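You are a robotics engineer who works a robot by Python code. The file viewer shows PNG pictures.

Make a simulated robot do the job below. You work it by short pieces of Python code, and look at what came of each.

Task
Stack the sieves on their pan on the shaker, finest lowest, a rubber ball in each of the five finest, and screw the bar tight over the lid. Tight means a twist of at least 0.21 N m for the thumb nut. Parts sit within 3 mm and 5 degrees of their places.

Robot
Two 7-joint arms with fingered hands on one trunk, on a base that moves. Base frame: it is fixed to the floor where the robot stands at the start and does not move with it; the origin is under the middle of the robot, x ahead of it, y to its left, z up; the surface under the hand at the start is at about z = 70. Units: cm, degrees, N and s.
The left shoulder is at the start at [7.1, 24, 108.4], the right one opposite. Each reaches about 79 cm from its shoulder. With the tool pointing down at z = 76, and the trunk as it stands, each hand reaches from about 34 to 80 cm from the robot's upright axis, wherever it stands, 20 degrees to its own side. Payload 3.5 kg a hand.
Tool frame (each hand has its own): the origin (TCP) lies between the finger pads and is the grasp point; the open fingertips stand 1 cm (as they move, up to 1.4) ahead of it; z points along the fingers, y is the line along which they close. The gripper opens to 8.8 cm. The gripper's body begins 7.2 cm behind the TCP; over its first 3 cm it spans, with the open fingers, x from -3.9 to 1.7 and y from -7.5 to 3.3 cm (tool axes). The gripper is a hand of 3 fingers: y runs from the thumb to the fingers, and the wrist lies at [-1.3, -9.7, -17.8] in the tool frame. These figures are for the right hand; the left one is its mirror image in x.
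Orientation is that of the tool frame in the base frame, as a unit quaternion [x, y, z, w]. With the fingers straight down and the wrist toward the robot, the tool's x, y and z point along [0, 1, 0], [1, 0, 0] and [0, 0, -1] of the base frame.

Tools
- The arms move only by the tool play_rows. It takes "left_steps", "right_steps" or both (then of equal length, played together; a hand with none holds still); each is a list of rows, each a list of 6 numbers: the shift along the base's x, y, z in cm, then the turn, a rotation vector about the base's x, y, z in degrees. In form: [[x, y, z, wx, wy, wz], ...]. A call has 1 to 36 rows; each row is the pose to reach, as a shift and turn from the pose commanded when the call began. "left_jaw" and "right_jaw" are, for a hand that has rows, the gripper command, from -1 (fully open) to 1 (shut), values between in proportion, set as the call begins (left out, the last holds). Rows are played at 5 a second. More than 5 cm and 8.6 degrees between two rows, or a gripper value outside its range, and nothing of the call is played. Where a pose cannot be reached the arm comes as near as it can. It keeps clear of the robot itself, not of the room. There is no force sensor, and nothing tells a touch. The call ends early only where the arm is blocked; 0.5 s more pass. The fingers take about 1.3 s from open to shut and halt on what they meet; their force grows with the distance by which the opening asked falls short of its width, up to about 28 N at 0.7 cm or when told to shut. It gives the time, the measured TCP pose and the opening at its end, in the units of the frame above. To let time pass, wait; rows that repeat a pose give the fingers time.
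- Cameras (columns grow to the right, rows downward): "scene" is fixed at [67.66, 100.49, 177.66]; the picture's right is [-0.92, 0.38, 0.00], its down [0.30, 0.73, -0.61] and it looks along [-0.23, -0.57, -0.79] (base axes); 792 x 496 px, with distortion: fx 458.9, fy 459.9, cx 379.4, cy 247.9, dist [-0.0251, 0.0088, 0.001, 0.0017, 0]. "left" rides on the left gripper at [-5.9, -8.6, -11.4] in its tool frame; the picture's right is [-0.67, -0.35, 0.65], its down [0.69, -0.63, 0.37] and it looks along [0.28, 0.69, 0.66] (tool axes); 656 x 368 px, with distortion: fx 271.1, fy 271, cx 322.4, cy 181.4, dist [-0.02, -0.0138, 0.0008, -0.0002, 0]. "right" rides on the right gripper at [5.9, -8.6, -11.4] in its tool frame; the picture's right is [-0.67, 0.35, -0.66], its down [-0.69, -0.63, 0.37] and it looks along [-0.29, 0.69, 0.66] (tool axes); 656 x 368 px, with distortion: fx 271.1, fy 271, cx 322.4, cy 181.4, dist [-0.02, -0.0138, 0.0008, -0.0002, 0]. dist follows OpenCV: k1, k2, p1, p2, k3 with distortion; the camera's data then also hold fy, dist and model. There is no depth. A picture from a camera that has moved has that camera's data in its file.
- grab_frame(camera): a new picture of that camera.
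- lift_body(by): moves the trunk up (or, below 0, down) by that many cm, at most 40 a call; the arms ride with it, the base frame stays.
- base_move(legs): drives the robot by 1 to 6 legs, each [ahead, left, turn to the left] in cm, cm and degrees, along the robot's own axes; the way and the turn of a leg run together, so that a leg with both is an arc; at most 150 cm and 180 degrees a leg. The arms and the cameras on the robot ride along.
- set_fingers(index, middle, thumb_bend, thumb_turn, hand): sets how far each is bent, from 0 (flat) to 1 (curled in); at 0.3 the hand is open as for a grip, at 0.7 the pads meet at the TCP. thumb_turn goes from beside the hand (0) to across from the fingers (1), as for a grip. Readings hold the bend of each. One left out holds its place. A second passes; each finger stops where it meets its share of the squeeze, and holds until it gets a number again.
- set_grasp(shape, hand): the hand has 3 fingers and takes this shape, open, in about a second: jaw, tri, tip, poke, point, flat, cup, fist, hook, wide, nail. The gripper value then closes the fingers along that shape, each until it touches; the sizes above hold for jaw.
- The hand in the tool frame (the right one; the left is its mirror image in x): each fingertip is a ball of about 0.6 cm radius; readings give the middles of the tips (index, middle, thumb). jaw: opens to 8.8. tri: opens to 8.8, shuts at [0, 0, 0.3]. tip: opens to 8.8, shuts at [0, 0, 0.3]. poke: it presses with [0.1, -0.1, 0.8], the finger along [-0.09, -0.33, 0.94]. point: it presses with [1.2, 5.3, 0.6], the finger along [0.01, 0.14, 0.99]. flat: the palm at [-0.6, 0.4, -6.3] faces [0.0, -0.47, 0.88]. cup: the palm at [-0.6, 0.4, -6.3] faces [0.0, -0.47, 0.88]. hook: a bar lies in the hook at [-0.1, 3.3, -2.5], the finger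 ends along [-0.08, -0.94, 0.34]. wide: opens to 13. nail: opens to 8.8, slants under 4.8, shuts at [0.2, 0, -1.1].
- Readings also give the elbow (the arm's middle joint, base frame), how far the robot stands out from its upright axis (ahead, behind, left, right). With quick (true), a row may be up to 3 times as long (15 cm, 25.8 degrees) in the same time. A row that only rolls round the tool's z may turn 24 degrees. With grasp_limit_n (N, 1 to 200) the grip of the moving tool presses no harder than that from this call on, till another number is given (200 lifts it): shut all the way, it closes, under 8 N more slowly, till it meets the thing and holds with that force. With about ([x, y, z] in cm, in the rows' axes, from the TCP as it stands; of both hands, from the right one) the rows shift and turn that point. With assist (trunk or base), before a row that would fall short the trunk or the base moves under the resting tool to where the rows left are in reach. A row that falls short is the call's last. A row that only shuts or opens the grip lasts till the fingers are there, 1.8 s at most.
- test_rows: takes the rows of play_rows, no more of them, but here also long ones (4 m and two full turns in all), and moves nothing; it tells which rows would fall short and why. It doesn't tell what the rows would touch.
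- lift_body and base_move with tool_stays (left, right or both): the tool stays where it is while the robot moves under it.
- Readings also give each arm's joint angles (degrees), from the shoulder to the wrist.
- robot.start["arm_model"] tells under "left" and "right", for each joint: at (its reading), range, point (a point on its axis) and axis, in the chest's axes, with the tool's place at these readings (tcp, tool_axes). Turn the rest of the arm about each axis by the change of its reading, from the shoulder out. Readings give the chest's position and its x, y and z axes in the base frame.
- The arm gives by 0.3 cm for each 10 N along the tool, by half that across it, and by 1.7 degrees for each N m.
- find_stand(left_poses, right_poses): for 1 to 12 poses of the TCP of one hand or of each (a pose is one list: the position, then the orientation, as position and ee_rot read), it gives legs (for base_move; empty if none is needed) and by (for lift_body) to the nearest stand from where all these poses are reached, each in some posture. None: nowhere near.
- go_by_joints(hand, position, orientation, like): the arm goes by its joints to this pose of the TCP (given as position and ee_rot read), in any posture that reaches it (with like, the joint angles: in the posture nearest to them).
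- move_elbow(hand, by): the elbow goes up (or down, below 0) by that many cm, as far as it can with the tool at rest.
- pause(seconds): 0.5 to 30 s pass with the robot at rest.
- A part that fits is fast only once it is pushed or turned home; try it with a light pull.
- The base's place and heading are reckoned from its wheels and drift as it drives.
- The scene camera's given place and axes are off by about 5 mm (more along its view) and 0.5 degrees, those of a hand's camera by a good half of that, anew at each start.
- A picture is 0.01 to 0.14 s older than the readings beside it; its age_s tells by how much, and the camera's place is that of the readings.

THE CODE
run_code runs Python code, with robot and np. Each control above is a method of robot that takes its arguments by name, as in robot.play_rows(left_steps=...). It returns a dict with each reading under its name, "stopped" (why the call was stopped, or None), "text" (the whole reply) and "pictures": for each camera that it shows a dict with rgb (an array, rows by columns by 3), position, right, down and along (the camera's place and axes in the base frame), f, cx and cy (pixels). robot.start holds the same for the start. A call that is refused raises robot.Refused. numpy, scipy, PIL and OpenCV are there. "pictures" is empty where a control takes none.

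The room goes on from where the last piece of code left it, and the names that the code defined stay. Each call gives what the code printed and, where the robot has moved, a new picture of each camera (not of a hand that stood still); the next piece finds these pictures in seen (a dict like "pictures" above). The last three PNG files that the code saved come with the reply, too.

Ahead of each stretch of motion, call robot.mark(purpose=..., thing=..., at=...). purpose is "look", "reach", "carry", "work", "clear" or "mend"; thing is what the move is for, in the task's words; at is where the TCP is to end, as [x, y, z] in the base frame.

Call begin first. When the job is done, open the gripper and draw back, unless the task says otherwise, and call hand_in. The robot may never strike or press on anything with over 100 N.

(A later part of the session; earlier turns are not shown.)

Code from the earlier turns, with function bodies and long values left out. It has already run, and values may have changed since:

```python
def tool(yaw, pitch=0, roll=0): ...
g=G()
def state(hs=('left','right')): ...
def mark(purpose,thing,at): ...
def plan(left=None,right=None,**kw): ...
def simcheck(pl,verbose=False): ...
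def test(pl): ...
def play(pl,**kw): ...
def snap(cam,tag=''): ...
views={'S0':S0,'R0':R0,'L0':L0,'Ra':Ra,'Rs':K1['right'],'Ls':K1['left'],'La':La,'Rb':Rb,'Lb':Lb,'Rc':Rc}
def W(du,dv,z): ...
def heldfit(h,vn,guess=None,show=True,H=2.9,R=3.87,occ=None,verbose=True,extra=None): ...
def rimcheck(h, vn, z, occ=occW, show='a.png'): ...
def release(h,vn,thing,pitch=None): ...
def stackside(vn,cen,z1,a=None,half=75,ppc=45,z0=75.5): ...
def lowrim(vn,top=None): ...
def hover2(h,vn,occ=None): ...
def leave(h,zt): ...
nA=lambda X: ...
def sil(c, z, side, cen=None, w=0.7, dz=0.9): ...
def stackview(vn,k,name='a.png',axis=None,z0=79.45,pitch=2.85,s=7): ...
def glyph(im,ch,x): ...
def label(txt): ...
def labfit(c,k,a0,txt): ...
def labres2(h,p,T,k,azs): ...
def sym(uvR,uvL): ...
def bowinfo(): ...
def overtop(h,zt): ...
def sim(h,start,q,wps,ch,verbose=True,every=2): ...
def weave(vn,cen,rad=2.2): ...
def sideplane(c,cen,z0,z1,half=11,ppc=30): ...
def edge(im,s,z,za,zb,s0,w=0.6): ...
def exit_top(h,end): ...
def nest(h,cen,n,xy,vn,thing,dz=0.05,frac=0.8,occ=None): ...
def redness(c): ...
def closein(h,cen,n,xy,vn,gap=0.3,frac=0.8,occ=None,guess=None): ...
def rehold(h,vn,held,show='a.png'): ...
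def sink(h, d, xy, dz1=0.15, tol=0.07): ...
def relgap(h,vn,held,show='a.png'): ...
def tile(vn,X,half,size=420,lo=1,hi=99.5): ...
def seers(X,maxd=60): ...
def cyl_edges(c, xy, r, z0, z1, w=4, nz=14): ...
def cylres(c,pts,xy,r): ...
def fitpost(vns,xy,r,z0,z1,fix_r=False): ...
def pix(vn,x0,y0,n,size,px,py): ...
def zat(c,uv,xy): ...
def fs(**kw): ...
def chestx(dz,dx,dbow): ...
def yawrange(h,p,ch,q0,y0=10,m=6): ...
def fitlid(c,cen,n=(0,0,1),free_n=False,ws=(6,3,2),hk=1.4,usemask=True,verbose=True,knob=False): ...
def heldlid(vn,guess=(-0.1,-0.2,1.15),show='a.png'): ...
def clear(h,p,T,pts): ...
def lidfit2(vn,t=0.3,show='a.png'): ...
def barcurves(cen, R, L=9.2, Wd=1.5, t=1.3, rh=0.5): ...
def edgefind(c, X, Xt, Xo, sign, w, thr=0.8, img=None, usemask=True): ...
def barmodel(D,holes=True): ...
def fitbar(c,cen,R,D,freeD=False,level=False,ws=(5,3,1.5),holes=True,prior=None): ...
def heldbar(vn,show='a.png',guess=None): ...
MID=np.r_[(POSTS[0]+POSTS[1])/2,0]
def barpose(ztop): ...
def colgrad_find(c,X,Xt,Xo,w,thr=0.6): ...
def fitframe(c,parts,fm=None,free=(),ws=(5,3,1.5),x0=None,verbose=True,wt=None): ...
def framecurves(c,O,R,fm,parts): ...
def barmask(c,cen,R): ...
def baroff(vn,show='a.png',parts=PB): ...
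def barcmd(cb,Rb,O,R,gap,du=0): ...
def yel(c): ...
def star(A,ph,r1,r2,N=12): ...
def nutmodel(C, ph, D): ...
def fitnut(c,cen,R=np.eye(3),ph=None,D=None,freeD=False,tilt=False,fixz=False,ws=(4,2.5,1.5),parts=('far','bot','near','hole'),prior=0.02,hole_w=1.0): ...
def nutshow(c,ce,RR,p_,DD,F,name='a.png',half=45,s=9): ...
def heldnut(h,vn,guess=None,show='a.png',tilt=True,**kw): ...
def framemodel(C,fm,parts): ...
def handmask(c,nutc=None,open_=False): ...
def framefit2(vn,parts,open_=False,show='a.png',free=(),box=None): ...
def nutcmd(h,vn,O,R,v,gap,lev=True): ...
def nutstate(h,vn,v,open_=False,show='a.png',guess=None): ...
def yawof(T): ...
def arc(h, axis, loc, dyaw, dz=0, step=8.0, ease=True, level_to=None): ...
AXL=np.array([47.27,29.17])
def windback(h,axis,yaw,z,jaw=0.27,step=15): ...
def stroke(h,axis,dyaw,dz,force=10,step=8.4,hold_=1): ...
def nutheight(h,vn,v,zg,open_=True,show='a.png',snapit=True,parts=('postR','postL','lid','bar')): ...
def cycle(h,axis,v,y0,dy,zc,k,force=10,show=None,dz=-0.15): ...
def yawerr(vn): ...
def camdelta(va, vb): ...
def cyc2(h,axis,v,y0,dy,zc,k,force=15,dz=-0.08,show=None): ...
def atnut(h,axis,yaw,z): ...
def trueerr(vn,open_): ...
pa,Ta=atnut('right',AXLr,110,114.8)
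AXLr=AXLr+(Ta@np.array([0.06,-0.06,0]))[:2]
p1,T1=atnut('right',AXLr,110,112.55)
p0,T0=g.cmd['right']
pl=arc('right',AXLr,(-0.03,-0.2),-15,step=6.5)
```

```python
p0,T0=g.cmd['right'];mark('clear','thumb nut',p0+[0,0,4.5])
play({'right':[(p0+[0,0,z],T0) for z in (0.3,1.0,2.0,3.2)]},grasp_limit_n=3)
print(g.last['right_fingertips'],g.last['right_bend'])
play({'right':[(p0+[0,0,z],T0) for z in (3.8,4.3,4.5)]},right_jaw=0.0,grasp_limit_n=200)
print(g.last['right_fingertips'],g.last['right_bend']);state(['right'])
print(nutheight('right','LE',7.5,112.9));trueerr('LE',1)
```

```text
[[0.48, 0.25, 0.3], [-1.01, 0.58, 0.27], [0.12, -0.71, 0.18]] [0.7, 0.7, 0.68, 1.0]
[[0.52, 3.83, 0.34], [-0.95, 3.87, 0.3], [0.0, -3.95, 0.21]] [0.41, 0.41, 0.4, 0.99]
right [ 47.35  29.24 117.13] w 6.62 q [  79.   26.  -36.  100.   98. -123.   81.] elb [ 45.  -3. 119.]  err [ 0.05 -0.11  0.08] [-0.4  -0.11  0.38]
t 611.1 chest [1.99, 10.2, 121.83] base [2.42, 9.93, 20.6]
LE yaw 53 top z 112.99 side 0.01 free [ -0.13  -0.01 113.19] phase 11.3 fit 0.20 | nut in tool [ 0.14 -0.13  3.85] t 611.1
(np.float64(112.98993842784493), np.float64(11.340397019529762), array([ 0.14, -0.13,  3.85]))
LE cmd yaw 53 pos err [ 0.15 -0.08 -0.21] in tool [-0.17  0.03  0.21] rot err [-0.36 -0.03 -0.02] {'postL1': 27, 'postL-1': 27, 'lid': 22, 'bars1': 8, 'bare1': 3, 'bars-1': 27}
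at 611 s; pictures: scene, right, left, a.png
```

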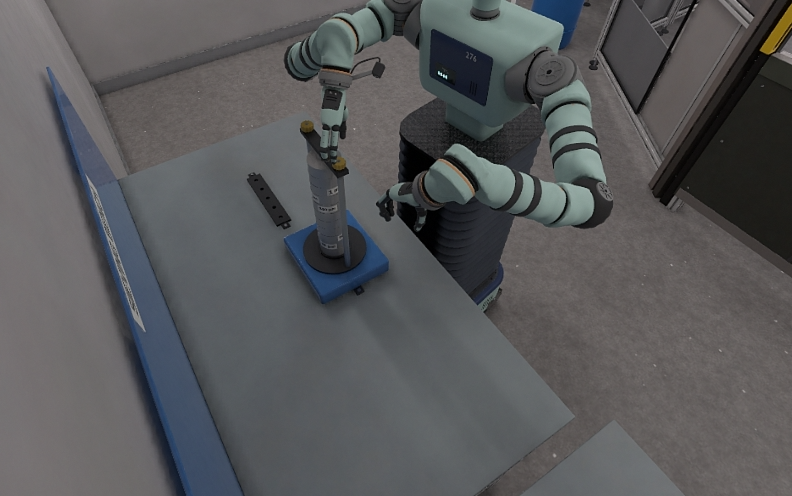

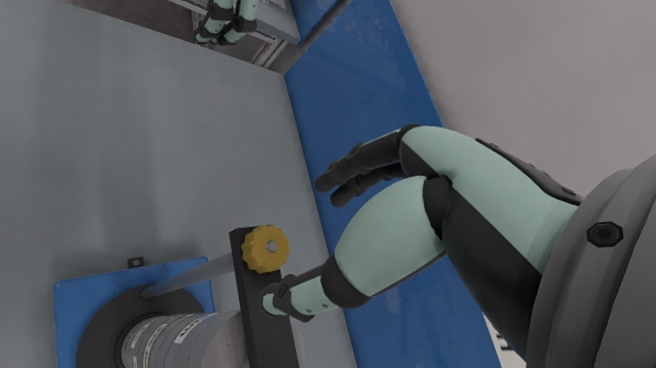

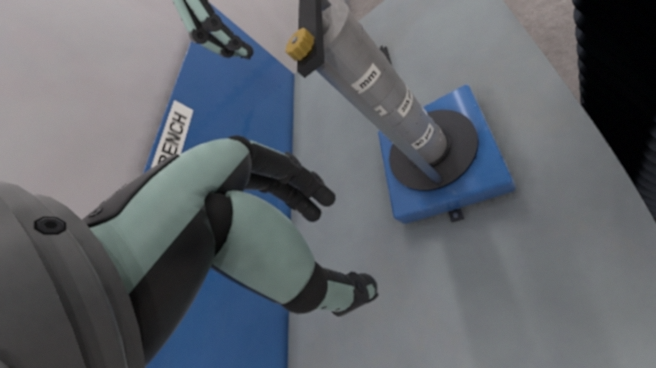

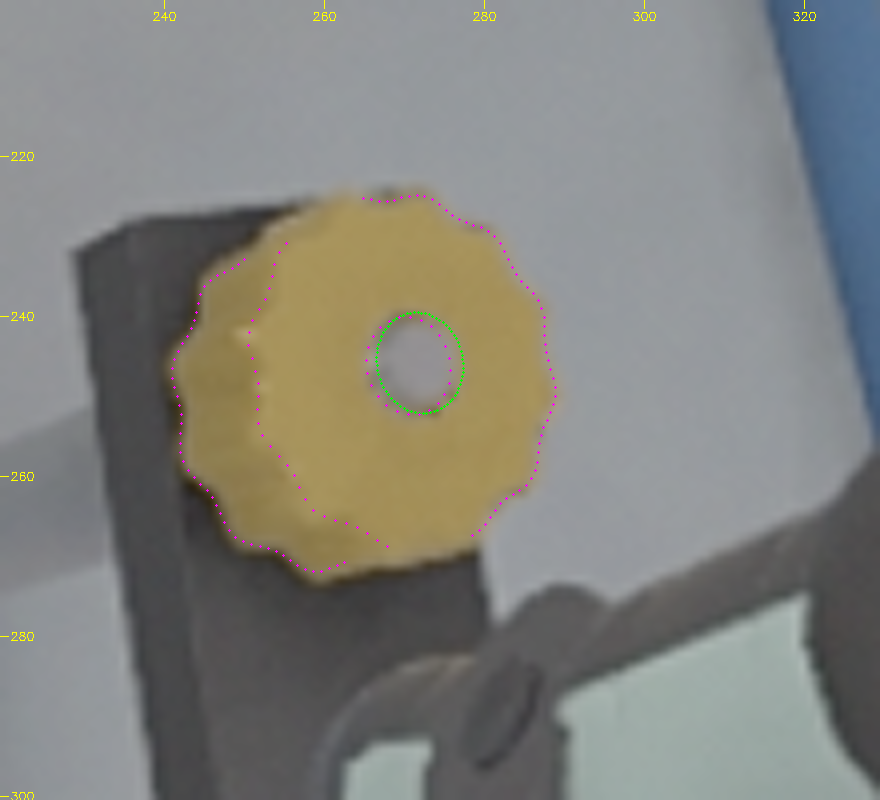

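```python
p0,T0=g.cmd['right'];pe=np.array([56,-7,110.])
mark('clear','thumb nut',pe)
pl=plan(right=[(p0+[1,-4,1.2],T0),(W(2,-13,118),tool(55)),(pe,tool(55))]);simcheck(pl);assert test(pl)
play(pl,right_jaw=-0.4)
state()
views['FR']=snap('right','F');views['FL']=snap('left','F');views['FS']=snap('scene','F')
```

```text
right rows 12 post clr 3.7@3 zmin 102.1 err 0.0 margin 28 q [  28.   55.   14.  113.  117. -123.   36.] elb [ 35. -29. 108.]
left [ 41.04  48.78 112.22] w 4.77 q [  60.   60.  -27.   93.  134. -105.   -1.] elb [ 11.  61. 118.]  err [ 0.04 -0.22  0.22] [0.   0.   0.17]
right [ 56.05  -6.93 109.98] w 9.24 q [  28.   54.   15.  113.  118. -125.   37.] elb [ 35. -28. 108.]  err [ 0.05  0.07 -0.02] [-0.36 -0.01  0.45]
t 614.6 chest [2.03, 10.17, 121.8] base [2.42, 9.93, 20.6]
at 615 s; pictures: scene, right
```

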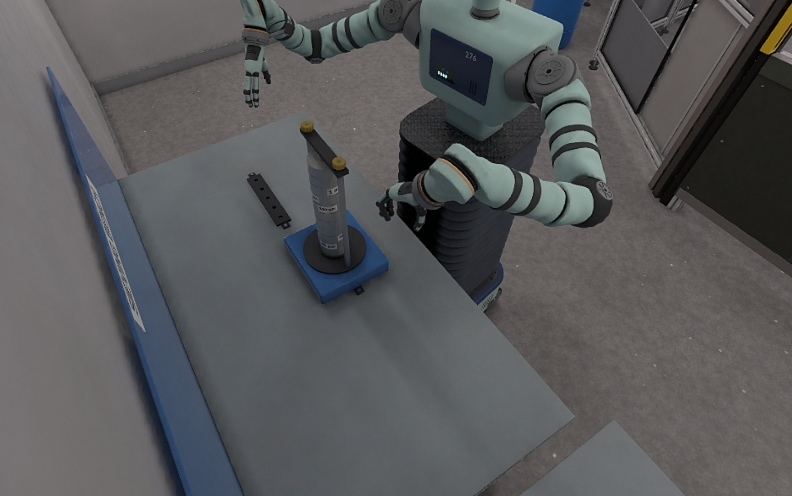

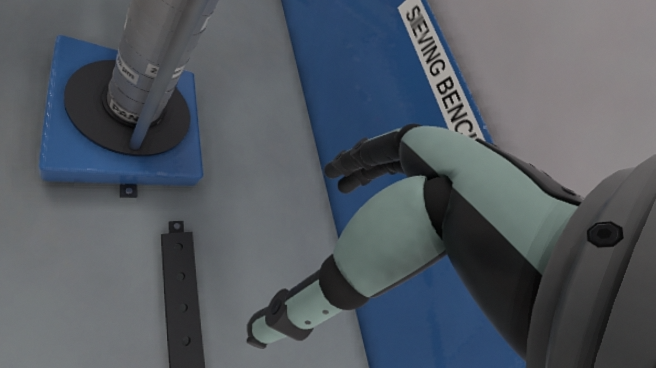

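```python
from PIL import Image
stackview('FL',11,name='a.png')
stackview('FR',9,name='b.png')
im=np.hstack([tile('FS',np.r_[MID[:2],96],24,size=640),tile('FL',np.r_[AXL,111.5],5,size=640)]);Image.fromarray(im).save('c.png')
```

```text
at 615 s; pictures: a.png, b.png, c.png
```

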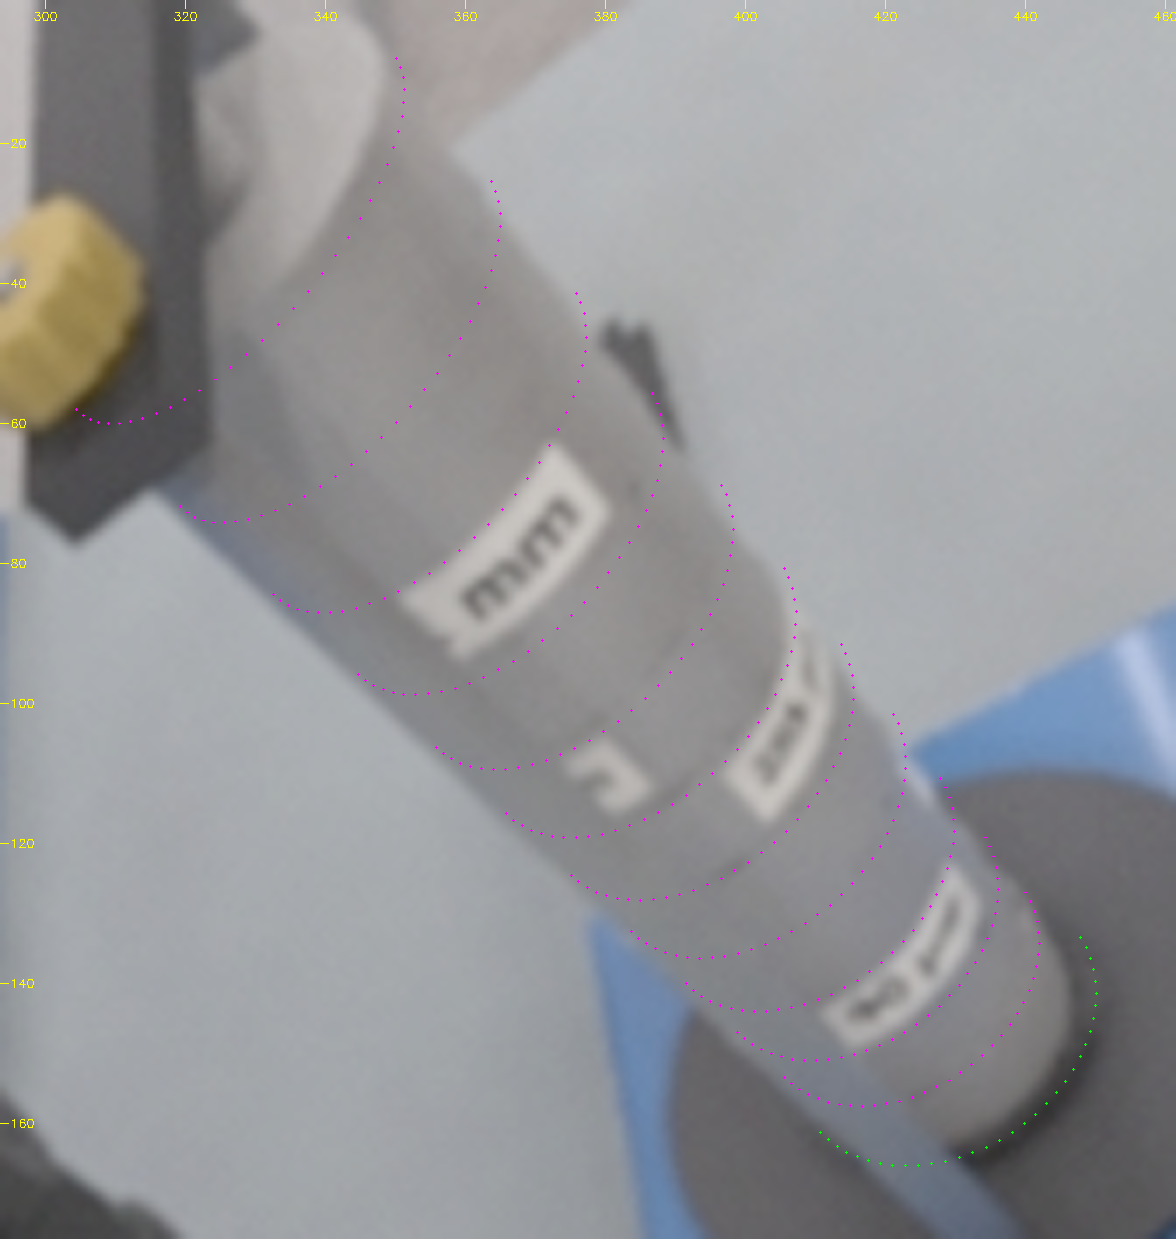

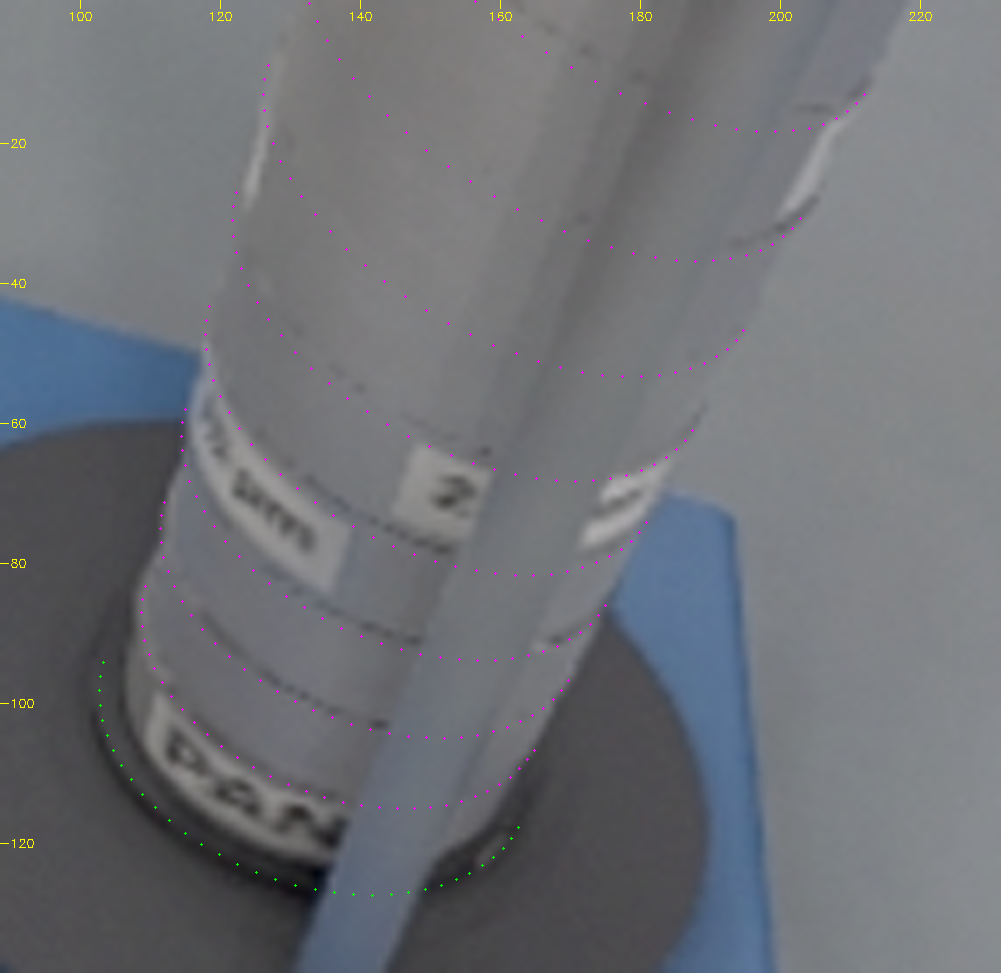

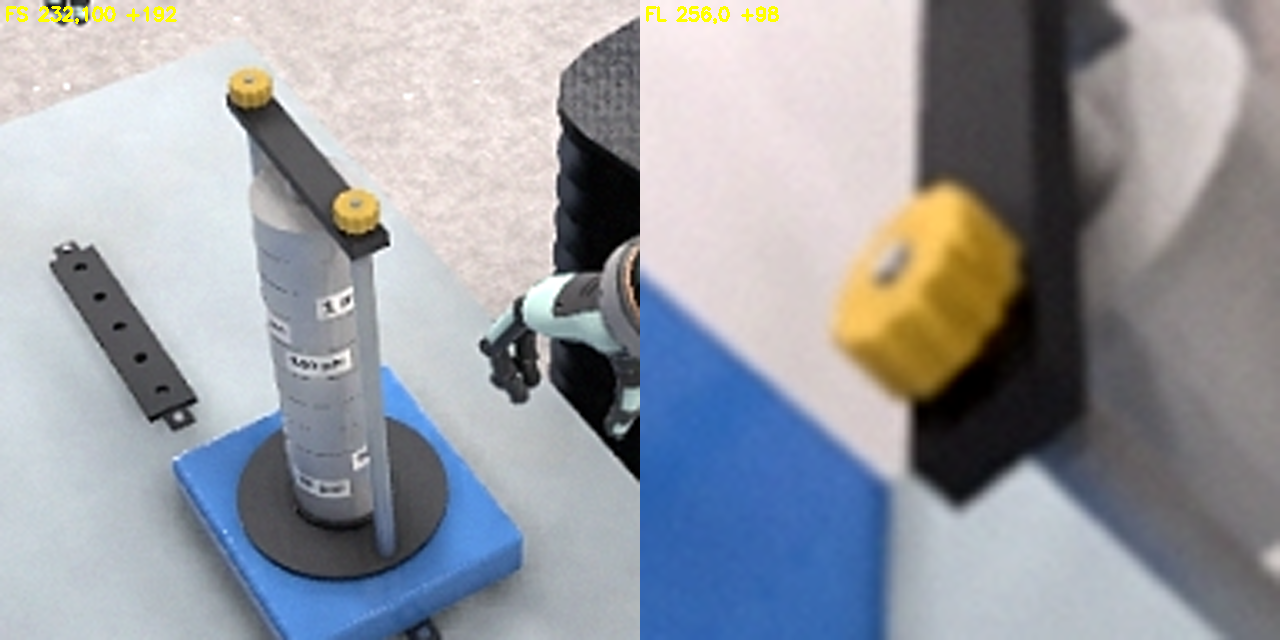

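Request:
hand_in()

```text
Handed in.
```

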